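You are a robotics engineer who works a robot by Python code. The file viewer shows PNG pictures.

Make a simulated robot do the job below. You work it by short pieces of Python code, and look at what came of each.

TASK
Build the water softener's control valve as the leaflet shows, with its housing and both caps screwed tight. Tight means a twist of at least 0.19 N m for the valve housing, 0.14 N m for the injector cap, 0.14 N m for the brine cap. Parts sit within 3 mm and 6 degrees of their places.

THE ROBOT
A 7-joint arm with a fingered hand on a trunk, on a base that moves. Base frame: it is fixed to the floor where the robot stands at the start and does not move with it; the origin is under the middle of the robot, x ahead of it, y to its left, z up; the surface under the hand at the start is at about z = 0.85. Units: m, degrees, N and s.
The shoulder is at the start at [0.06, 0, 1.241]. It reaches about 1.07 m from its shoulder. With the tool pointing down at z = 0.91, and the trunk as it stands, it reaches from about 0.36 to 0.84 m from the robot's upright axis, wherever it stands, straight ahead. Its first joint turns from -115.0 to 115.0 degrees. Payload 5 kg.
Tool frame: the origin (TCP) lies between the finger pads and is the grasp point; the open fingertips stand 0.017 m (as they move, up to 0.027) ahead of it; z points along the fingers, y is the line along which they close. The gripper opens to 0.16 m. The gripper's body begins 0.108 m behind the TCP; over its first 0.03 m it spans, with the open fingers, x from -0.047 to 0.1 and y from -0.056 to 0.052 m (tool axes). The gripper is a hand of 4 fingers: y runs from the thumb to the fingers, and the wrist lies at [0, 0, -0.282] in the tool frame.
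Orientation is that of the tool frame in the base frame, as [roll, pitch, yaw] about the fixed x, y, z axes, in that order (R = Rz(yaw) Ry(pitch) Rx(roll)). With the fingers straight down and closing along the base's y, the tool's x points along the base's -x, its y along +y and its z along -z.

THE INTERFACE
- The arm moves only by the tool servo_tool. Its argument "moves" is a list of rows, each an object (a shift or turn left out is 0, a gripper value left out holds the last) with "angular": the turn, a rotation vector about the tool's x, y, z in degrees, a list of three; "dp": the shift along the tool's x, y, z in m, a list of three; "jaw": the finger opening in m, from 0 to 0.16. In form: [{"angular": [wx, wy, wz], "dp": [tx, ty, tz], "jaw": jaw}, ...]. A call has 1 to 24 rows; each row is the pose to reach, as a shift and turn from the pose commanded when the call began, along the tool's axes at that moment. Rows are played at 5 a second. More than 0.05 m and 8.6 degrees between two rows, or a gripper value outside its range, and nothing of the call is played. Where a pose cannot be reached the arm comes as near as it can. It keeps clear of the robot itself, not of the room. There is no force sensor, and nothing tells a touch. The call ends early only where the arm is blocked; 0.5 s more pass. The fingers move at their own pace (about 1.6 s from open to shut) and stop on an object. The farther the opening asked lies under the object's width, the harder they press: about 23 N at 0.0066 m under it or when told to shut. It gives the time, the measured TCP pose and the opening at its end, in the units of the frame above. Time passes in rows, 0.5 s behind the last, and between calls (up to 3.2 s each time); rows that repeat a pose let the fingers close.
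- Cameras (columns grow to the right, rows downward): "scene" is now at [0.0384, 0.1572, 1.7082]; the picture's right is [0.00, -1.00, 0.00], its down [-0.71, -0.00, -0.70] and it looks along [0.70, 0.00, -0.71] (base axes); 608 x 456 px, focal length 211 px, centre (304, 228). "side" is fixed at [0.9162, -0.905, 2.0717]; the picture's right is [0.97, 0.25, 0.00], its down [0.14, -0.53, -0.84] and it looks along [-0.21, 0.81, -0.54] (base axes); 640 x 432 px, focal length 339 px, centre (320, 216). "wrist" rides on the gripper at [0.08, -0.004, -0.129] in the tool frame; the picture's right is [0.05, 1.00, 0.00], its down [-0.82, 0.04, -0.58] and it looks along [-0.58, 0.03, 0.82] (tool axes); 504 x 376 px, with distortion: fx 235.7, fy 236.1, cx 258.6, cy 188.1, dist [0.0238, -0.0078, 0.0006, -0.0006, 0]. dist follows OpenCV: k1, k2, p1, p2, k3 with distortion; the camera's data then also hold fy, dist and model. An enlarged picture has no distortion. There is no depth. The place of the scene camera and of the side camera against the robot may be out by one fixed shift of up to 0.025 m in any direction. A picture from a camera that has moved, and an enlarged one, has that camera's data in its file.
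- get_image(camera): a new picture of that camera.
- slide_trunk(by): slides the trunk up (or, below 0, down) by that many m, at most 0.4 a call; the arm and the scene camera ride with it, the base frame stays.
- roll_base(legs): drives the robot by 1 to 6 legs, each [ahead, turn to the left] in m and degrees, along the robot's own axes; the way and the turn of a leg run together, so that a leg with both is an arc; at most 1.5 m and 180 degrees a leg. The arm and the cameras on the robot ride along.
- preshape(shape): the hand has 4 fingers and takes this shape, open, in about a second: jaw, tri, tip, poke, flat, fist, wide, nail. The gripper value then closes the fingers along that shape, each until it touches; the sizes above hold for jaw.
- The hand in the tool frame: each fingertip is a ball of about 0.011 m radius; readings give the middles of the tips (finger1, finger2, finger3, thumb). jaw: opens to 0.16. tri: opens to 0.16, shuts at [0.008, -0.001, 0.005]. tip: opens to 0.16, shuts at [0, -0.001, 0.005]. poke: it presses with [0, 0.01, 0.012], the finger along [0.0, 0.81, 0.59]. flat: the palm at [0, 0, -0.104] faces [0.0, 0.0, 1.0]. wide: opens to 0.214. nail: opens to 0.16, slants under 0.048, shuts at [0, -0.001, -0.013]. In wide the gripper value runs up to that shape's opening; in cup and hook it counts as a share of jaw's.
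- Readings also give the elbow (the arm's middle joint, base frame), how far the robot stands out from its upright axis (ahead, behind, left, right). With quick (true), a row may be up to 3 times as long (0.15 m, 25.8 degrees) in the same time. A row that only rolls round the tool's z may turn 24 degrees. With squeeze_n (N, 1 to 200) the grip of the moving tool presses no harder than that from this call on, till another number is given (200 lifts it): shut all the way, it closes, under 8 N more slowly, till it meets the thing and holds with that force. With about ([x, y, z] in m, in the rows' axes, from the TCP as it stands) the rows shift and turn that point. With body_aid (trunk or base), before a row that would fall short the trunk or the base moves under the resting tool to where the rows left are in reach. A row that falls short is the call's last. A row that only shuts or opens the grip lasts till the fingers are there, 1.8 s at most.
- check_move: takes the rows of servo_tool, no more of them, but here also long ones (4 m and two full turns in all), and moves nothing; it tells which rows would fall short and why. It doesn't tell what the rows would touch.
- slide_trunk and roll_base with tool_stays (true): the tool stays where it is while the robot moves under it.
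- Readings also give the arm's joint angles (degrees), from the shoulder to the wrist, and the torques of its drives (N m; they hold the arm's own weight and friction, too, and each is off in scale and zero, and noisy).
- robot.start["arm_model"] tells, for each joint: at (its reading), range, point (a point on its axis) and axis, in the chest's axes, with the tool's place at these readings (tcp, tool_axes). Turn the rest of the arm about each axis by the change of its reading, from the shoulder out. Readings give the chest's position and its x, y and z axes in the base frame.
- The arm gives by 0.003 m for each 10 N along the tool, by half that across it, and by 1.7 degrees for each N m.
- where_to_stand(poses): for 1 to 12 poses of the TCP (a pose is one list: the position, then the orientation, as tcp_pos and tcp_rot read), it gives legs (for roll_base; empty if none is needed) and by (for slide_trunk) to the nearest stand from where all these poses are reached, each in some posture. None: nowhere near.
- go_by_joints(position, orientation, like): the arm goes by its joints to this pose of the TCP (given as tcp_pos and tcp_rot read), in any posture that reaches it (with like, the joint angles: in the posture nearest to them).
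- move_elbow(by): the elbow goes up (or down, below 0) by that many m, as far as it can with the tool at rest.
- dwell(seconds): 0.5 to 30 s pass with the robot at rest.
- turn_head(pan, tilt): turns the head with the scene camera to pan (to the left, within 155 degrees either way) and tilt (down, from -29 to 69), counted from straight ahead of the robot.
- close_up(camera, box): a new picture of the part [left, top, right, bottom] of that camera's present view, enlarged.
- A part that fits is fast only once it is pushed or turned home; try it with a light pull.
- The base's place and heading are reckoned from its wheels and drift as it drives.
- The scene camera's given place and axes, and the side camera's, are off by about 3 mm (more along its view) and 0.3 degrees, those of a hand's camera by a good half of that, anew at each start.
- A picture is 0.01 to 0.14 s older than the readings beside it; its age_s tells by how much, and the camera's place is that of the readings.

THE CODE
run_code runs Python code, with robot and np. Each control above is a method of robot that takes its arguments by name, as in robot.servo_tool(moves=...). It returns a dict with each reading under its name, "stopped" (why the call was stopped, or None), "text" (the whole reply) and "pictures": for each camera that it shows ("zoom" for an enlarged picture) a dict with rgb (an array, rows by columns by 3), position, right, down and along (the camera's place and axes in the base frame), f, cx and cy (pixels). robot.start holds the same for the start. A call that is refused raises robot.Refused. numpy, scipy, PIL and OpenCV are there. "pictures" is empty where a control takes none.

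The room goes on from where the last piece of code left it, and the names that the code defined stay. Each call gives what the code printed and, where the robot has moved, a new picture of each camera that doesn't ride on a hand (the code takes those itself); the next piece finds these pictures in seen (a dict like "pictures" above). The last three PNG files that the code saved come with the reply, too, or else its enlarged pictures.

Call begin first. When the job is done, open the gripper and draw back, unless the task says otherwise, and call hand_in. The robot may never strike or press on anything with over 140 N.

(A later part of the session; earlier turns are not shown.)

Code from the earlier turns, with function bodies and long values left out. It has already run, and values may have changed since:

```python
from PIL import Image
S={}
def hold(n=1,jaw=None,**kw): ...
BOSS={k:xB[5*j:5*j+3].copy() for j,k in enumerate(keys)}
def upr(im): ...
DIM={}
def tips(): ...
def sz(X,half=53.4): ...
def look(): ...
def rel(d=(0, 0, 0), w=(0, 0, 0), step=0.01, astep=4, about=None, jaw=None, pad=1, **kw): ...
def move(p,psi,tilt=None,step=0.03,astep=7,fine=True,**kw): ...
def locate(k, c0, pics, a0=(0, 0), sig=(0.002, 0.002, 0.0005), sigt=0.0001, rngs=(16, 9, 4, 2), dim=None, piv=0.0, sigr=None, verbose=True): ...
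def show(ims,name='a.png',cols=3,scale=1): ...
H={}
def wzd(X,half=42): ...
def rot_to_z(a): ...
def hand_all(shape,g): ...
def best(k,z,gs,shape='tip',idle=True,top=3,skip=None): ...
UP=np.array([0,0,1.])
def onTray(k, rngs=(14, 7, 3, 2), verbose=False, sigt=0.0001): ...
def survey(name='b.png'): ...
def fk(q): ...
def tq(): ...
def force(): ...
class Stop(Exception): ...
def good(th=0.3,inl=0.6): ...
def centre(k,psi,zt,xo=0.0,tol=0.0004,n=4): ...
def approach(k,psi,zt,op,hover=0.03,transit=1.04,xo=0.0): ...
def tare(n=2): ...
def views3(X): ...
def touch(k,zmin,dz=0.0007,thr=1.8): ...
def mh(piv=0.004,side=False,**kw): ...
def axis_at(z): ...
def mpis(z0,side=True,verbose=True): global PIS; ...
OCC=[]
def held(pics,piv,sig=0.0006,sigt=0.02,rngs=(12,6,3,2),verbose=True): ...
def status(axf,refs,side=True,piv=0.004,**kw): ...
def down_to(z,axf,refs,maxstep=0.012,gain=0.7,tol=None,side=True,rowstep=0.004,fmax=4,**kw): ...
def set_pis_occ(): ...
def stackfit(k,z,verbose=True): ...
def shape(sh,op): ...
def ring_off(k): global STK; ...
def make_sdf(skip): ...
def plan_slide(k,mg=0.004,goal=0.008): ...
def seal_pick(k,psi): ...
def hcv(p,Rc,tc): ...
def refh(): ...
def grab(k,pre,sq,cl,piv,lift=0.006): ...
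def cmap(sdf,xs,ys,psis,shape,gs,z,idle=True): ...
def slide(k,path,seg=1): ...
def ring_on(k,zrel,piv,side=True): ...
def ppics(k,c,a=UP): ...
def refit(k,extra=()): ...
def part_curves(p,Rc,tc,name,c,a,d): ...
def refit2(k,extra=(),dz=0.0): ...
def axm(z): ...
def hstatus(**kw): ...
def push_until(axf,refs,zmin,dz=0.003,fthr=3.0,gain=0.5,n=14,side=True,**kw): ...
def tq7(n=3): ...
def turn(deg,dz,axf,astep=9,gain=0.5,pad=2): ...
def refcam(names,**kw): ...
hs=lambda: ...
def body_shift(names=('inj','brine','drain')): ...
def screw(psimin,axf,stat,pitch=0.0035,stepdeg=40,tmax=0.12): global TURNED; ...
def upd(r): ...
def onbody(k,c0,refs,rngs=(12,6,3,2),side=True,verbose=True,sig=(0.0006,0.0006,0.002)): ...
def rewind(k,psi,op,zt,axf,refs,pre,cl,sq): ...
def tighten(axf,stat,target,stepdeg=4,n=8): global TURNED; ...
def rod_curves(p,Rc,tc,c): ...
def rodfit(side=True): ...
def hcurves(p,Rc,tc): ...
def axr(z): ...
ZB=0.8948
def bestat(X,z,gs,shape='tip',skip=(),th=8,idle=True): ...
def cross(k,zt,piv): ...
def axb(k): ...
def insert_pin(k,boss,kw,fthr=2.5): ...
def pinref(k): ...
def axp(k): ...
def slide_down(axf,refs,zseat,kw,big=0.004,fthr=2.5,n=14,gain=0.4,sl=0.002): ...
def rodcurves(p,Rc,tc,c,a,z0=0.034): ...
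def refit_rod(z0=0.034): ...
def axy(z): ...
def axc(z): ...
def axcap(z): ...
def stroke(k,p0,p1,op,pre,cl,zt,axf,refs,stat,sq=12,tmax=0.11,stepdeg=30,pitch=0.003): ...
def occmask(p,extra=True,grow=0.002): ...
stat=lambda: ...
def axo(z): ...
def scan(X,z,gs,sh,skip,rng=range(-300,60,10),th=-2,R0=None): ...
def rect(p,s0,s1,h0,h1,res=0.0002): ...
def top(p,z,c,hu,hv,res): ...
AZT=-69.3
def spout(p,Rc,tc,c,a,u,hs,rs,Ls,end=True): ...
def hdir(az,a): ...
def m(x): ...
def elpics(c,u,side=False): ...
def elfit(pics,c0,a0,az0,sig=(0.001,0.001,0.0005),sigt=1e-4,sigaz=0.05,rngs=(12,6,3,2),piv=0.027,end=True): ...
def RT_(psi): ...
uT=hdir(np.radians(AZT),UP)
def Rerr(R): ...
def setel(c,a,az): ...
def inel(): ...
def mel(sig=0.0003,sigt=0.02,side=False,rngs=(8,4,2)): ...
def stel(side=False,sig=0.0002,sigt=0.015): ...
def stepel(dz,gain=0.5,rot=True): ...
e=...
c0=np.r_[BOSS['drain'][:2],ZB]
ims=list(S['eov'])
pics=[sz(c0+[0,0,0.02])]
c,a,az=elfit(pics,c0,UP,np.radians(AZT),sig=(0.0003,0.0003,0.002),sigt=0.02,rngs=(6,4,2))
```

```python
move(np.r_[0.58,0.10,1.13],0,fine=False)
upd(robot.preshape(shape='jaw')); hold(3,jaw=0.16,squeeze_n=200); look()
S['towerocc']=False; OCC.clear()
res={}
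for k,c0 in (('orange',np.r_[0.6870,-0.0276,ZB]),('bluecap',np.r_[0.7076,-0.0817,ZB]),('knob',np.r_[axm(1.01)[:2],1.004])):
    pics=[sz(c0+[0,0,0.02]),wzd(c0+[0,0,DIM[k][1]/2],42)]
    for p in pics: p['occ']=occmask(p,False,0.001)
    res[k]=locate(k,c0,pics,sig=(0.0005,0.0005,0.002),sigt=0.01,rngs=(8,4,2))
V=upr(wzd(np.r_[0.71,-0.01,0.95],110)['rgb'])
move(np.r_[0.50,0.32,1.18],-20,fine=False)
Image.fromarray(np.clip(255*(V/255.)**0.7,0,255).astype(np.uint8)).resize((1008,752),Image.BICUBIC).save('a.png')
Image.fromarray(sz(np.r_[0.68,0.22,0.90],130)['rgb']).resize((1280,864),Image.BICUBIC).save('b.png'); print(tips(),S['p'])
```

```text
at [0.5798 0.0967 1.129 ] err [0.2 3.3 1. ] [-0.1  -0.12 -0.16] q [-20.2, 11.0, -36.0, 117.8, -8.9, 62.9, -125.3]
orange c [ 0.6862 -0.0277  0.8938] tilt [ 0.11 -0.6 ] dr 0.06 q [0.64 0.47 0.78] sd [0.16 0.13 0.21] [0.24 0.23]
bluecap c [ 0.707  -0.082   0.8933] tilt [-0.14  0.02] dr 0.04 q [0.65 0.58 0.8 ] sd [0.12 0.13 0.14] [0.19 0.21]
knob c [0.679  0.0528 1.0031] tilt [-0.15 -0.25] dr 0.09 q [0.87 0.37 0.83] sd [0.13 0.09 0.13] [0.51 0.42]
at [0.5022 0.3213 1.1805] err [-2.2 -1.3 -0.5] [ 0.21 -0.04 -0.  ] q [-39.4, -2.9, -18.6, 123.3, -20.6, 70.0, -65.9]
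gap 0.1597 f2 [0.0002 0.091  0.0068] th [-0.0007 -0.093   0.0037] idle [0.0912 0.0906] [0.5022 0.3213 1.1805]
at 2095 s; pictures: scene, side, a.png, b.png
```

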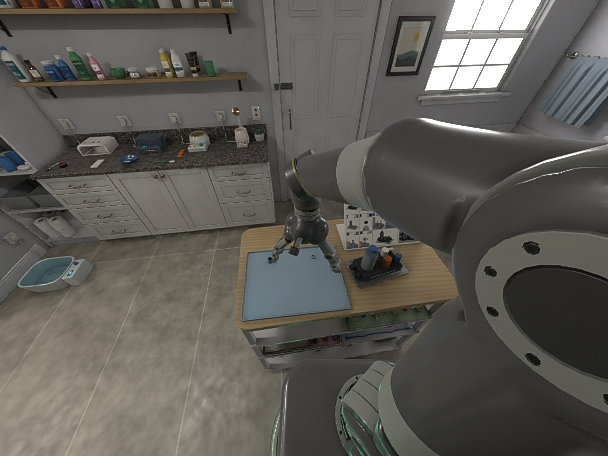

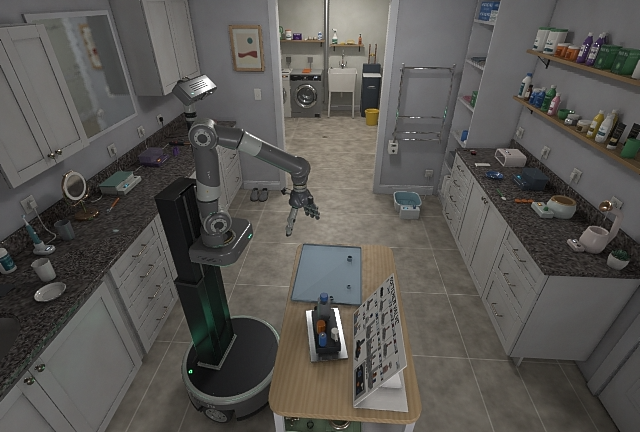

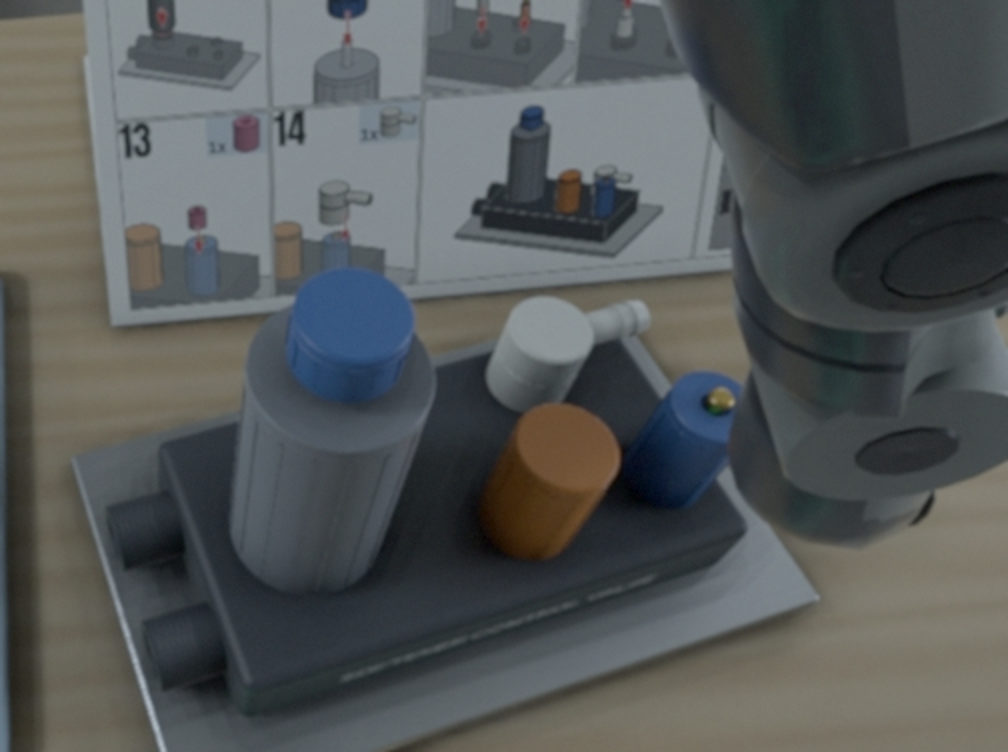

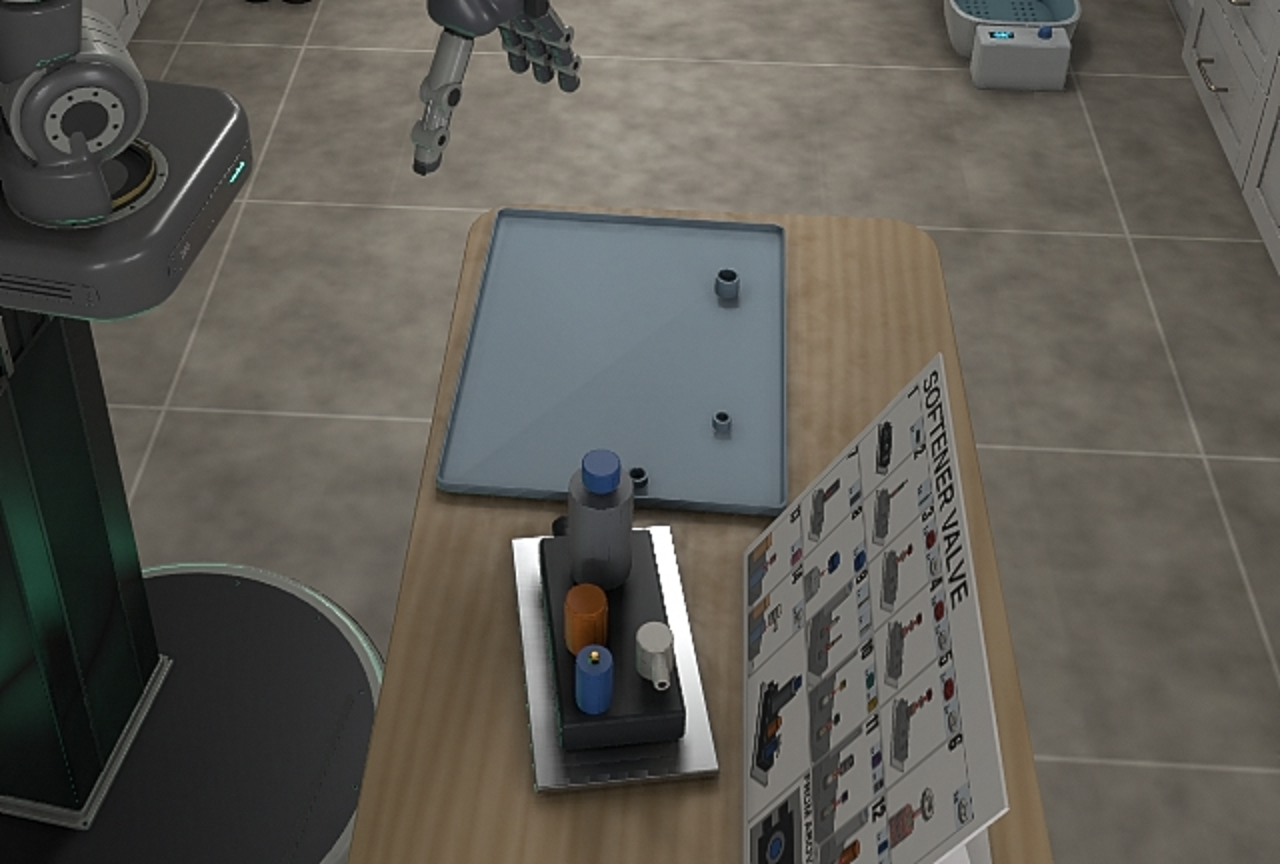

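Request:
hand_in()

```text
Handed in.
```

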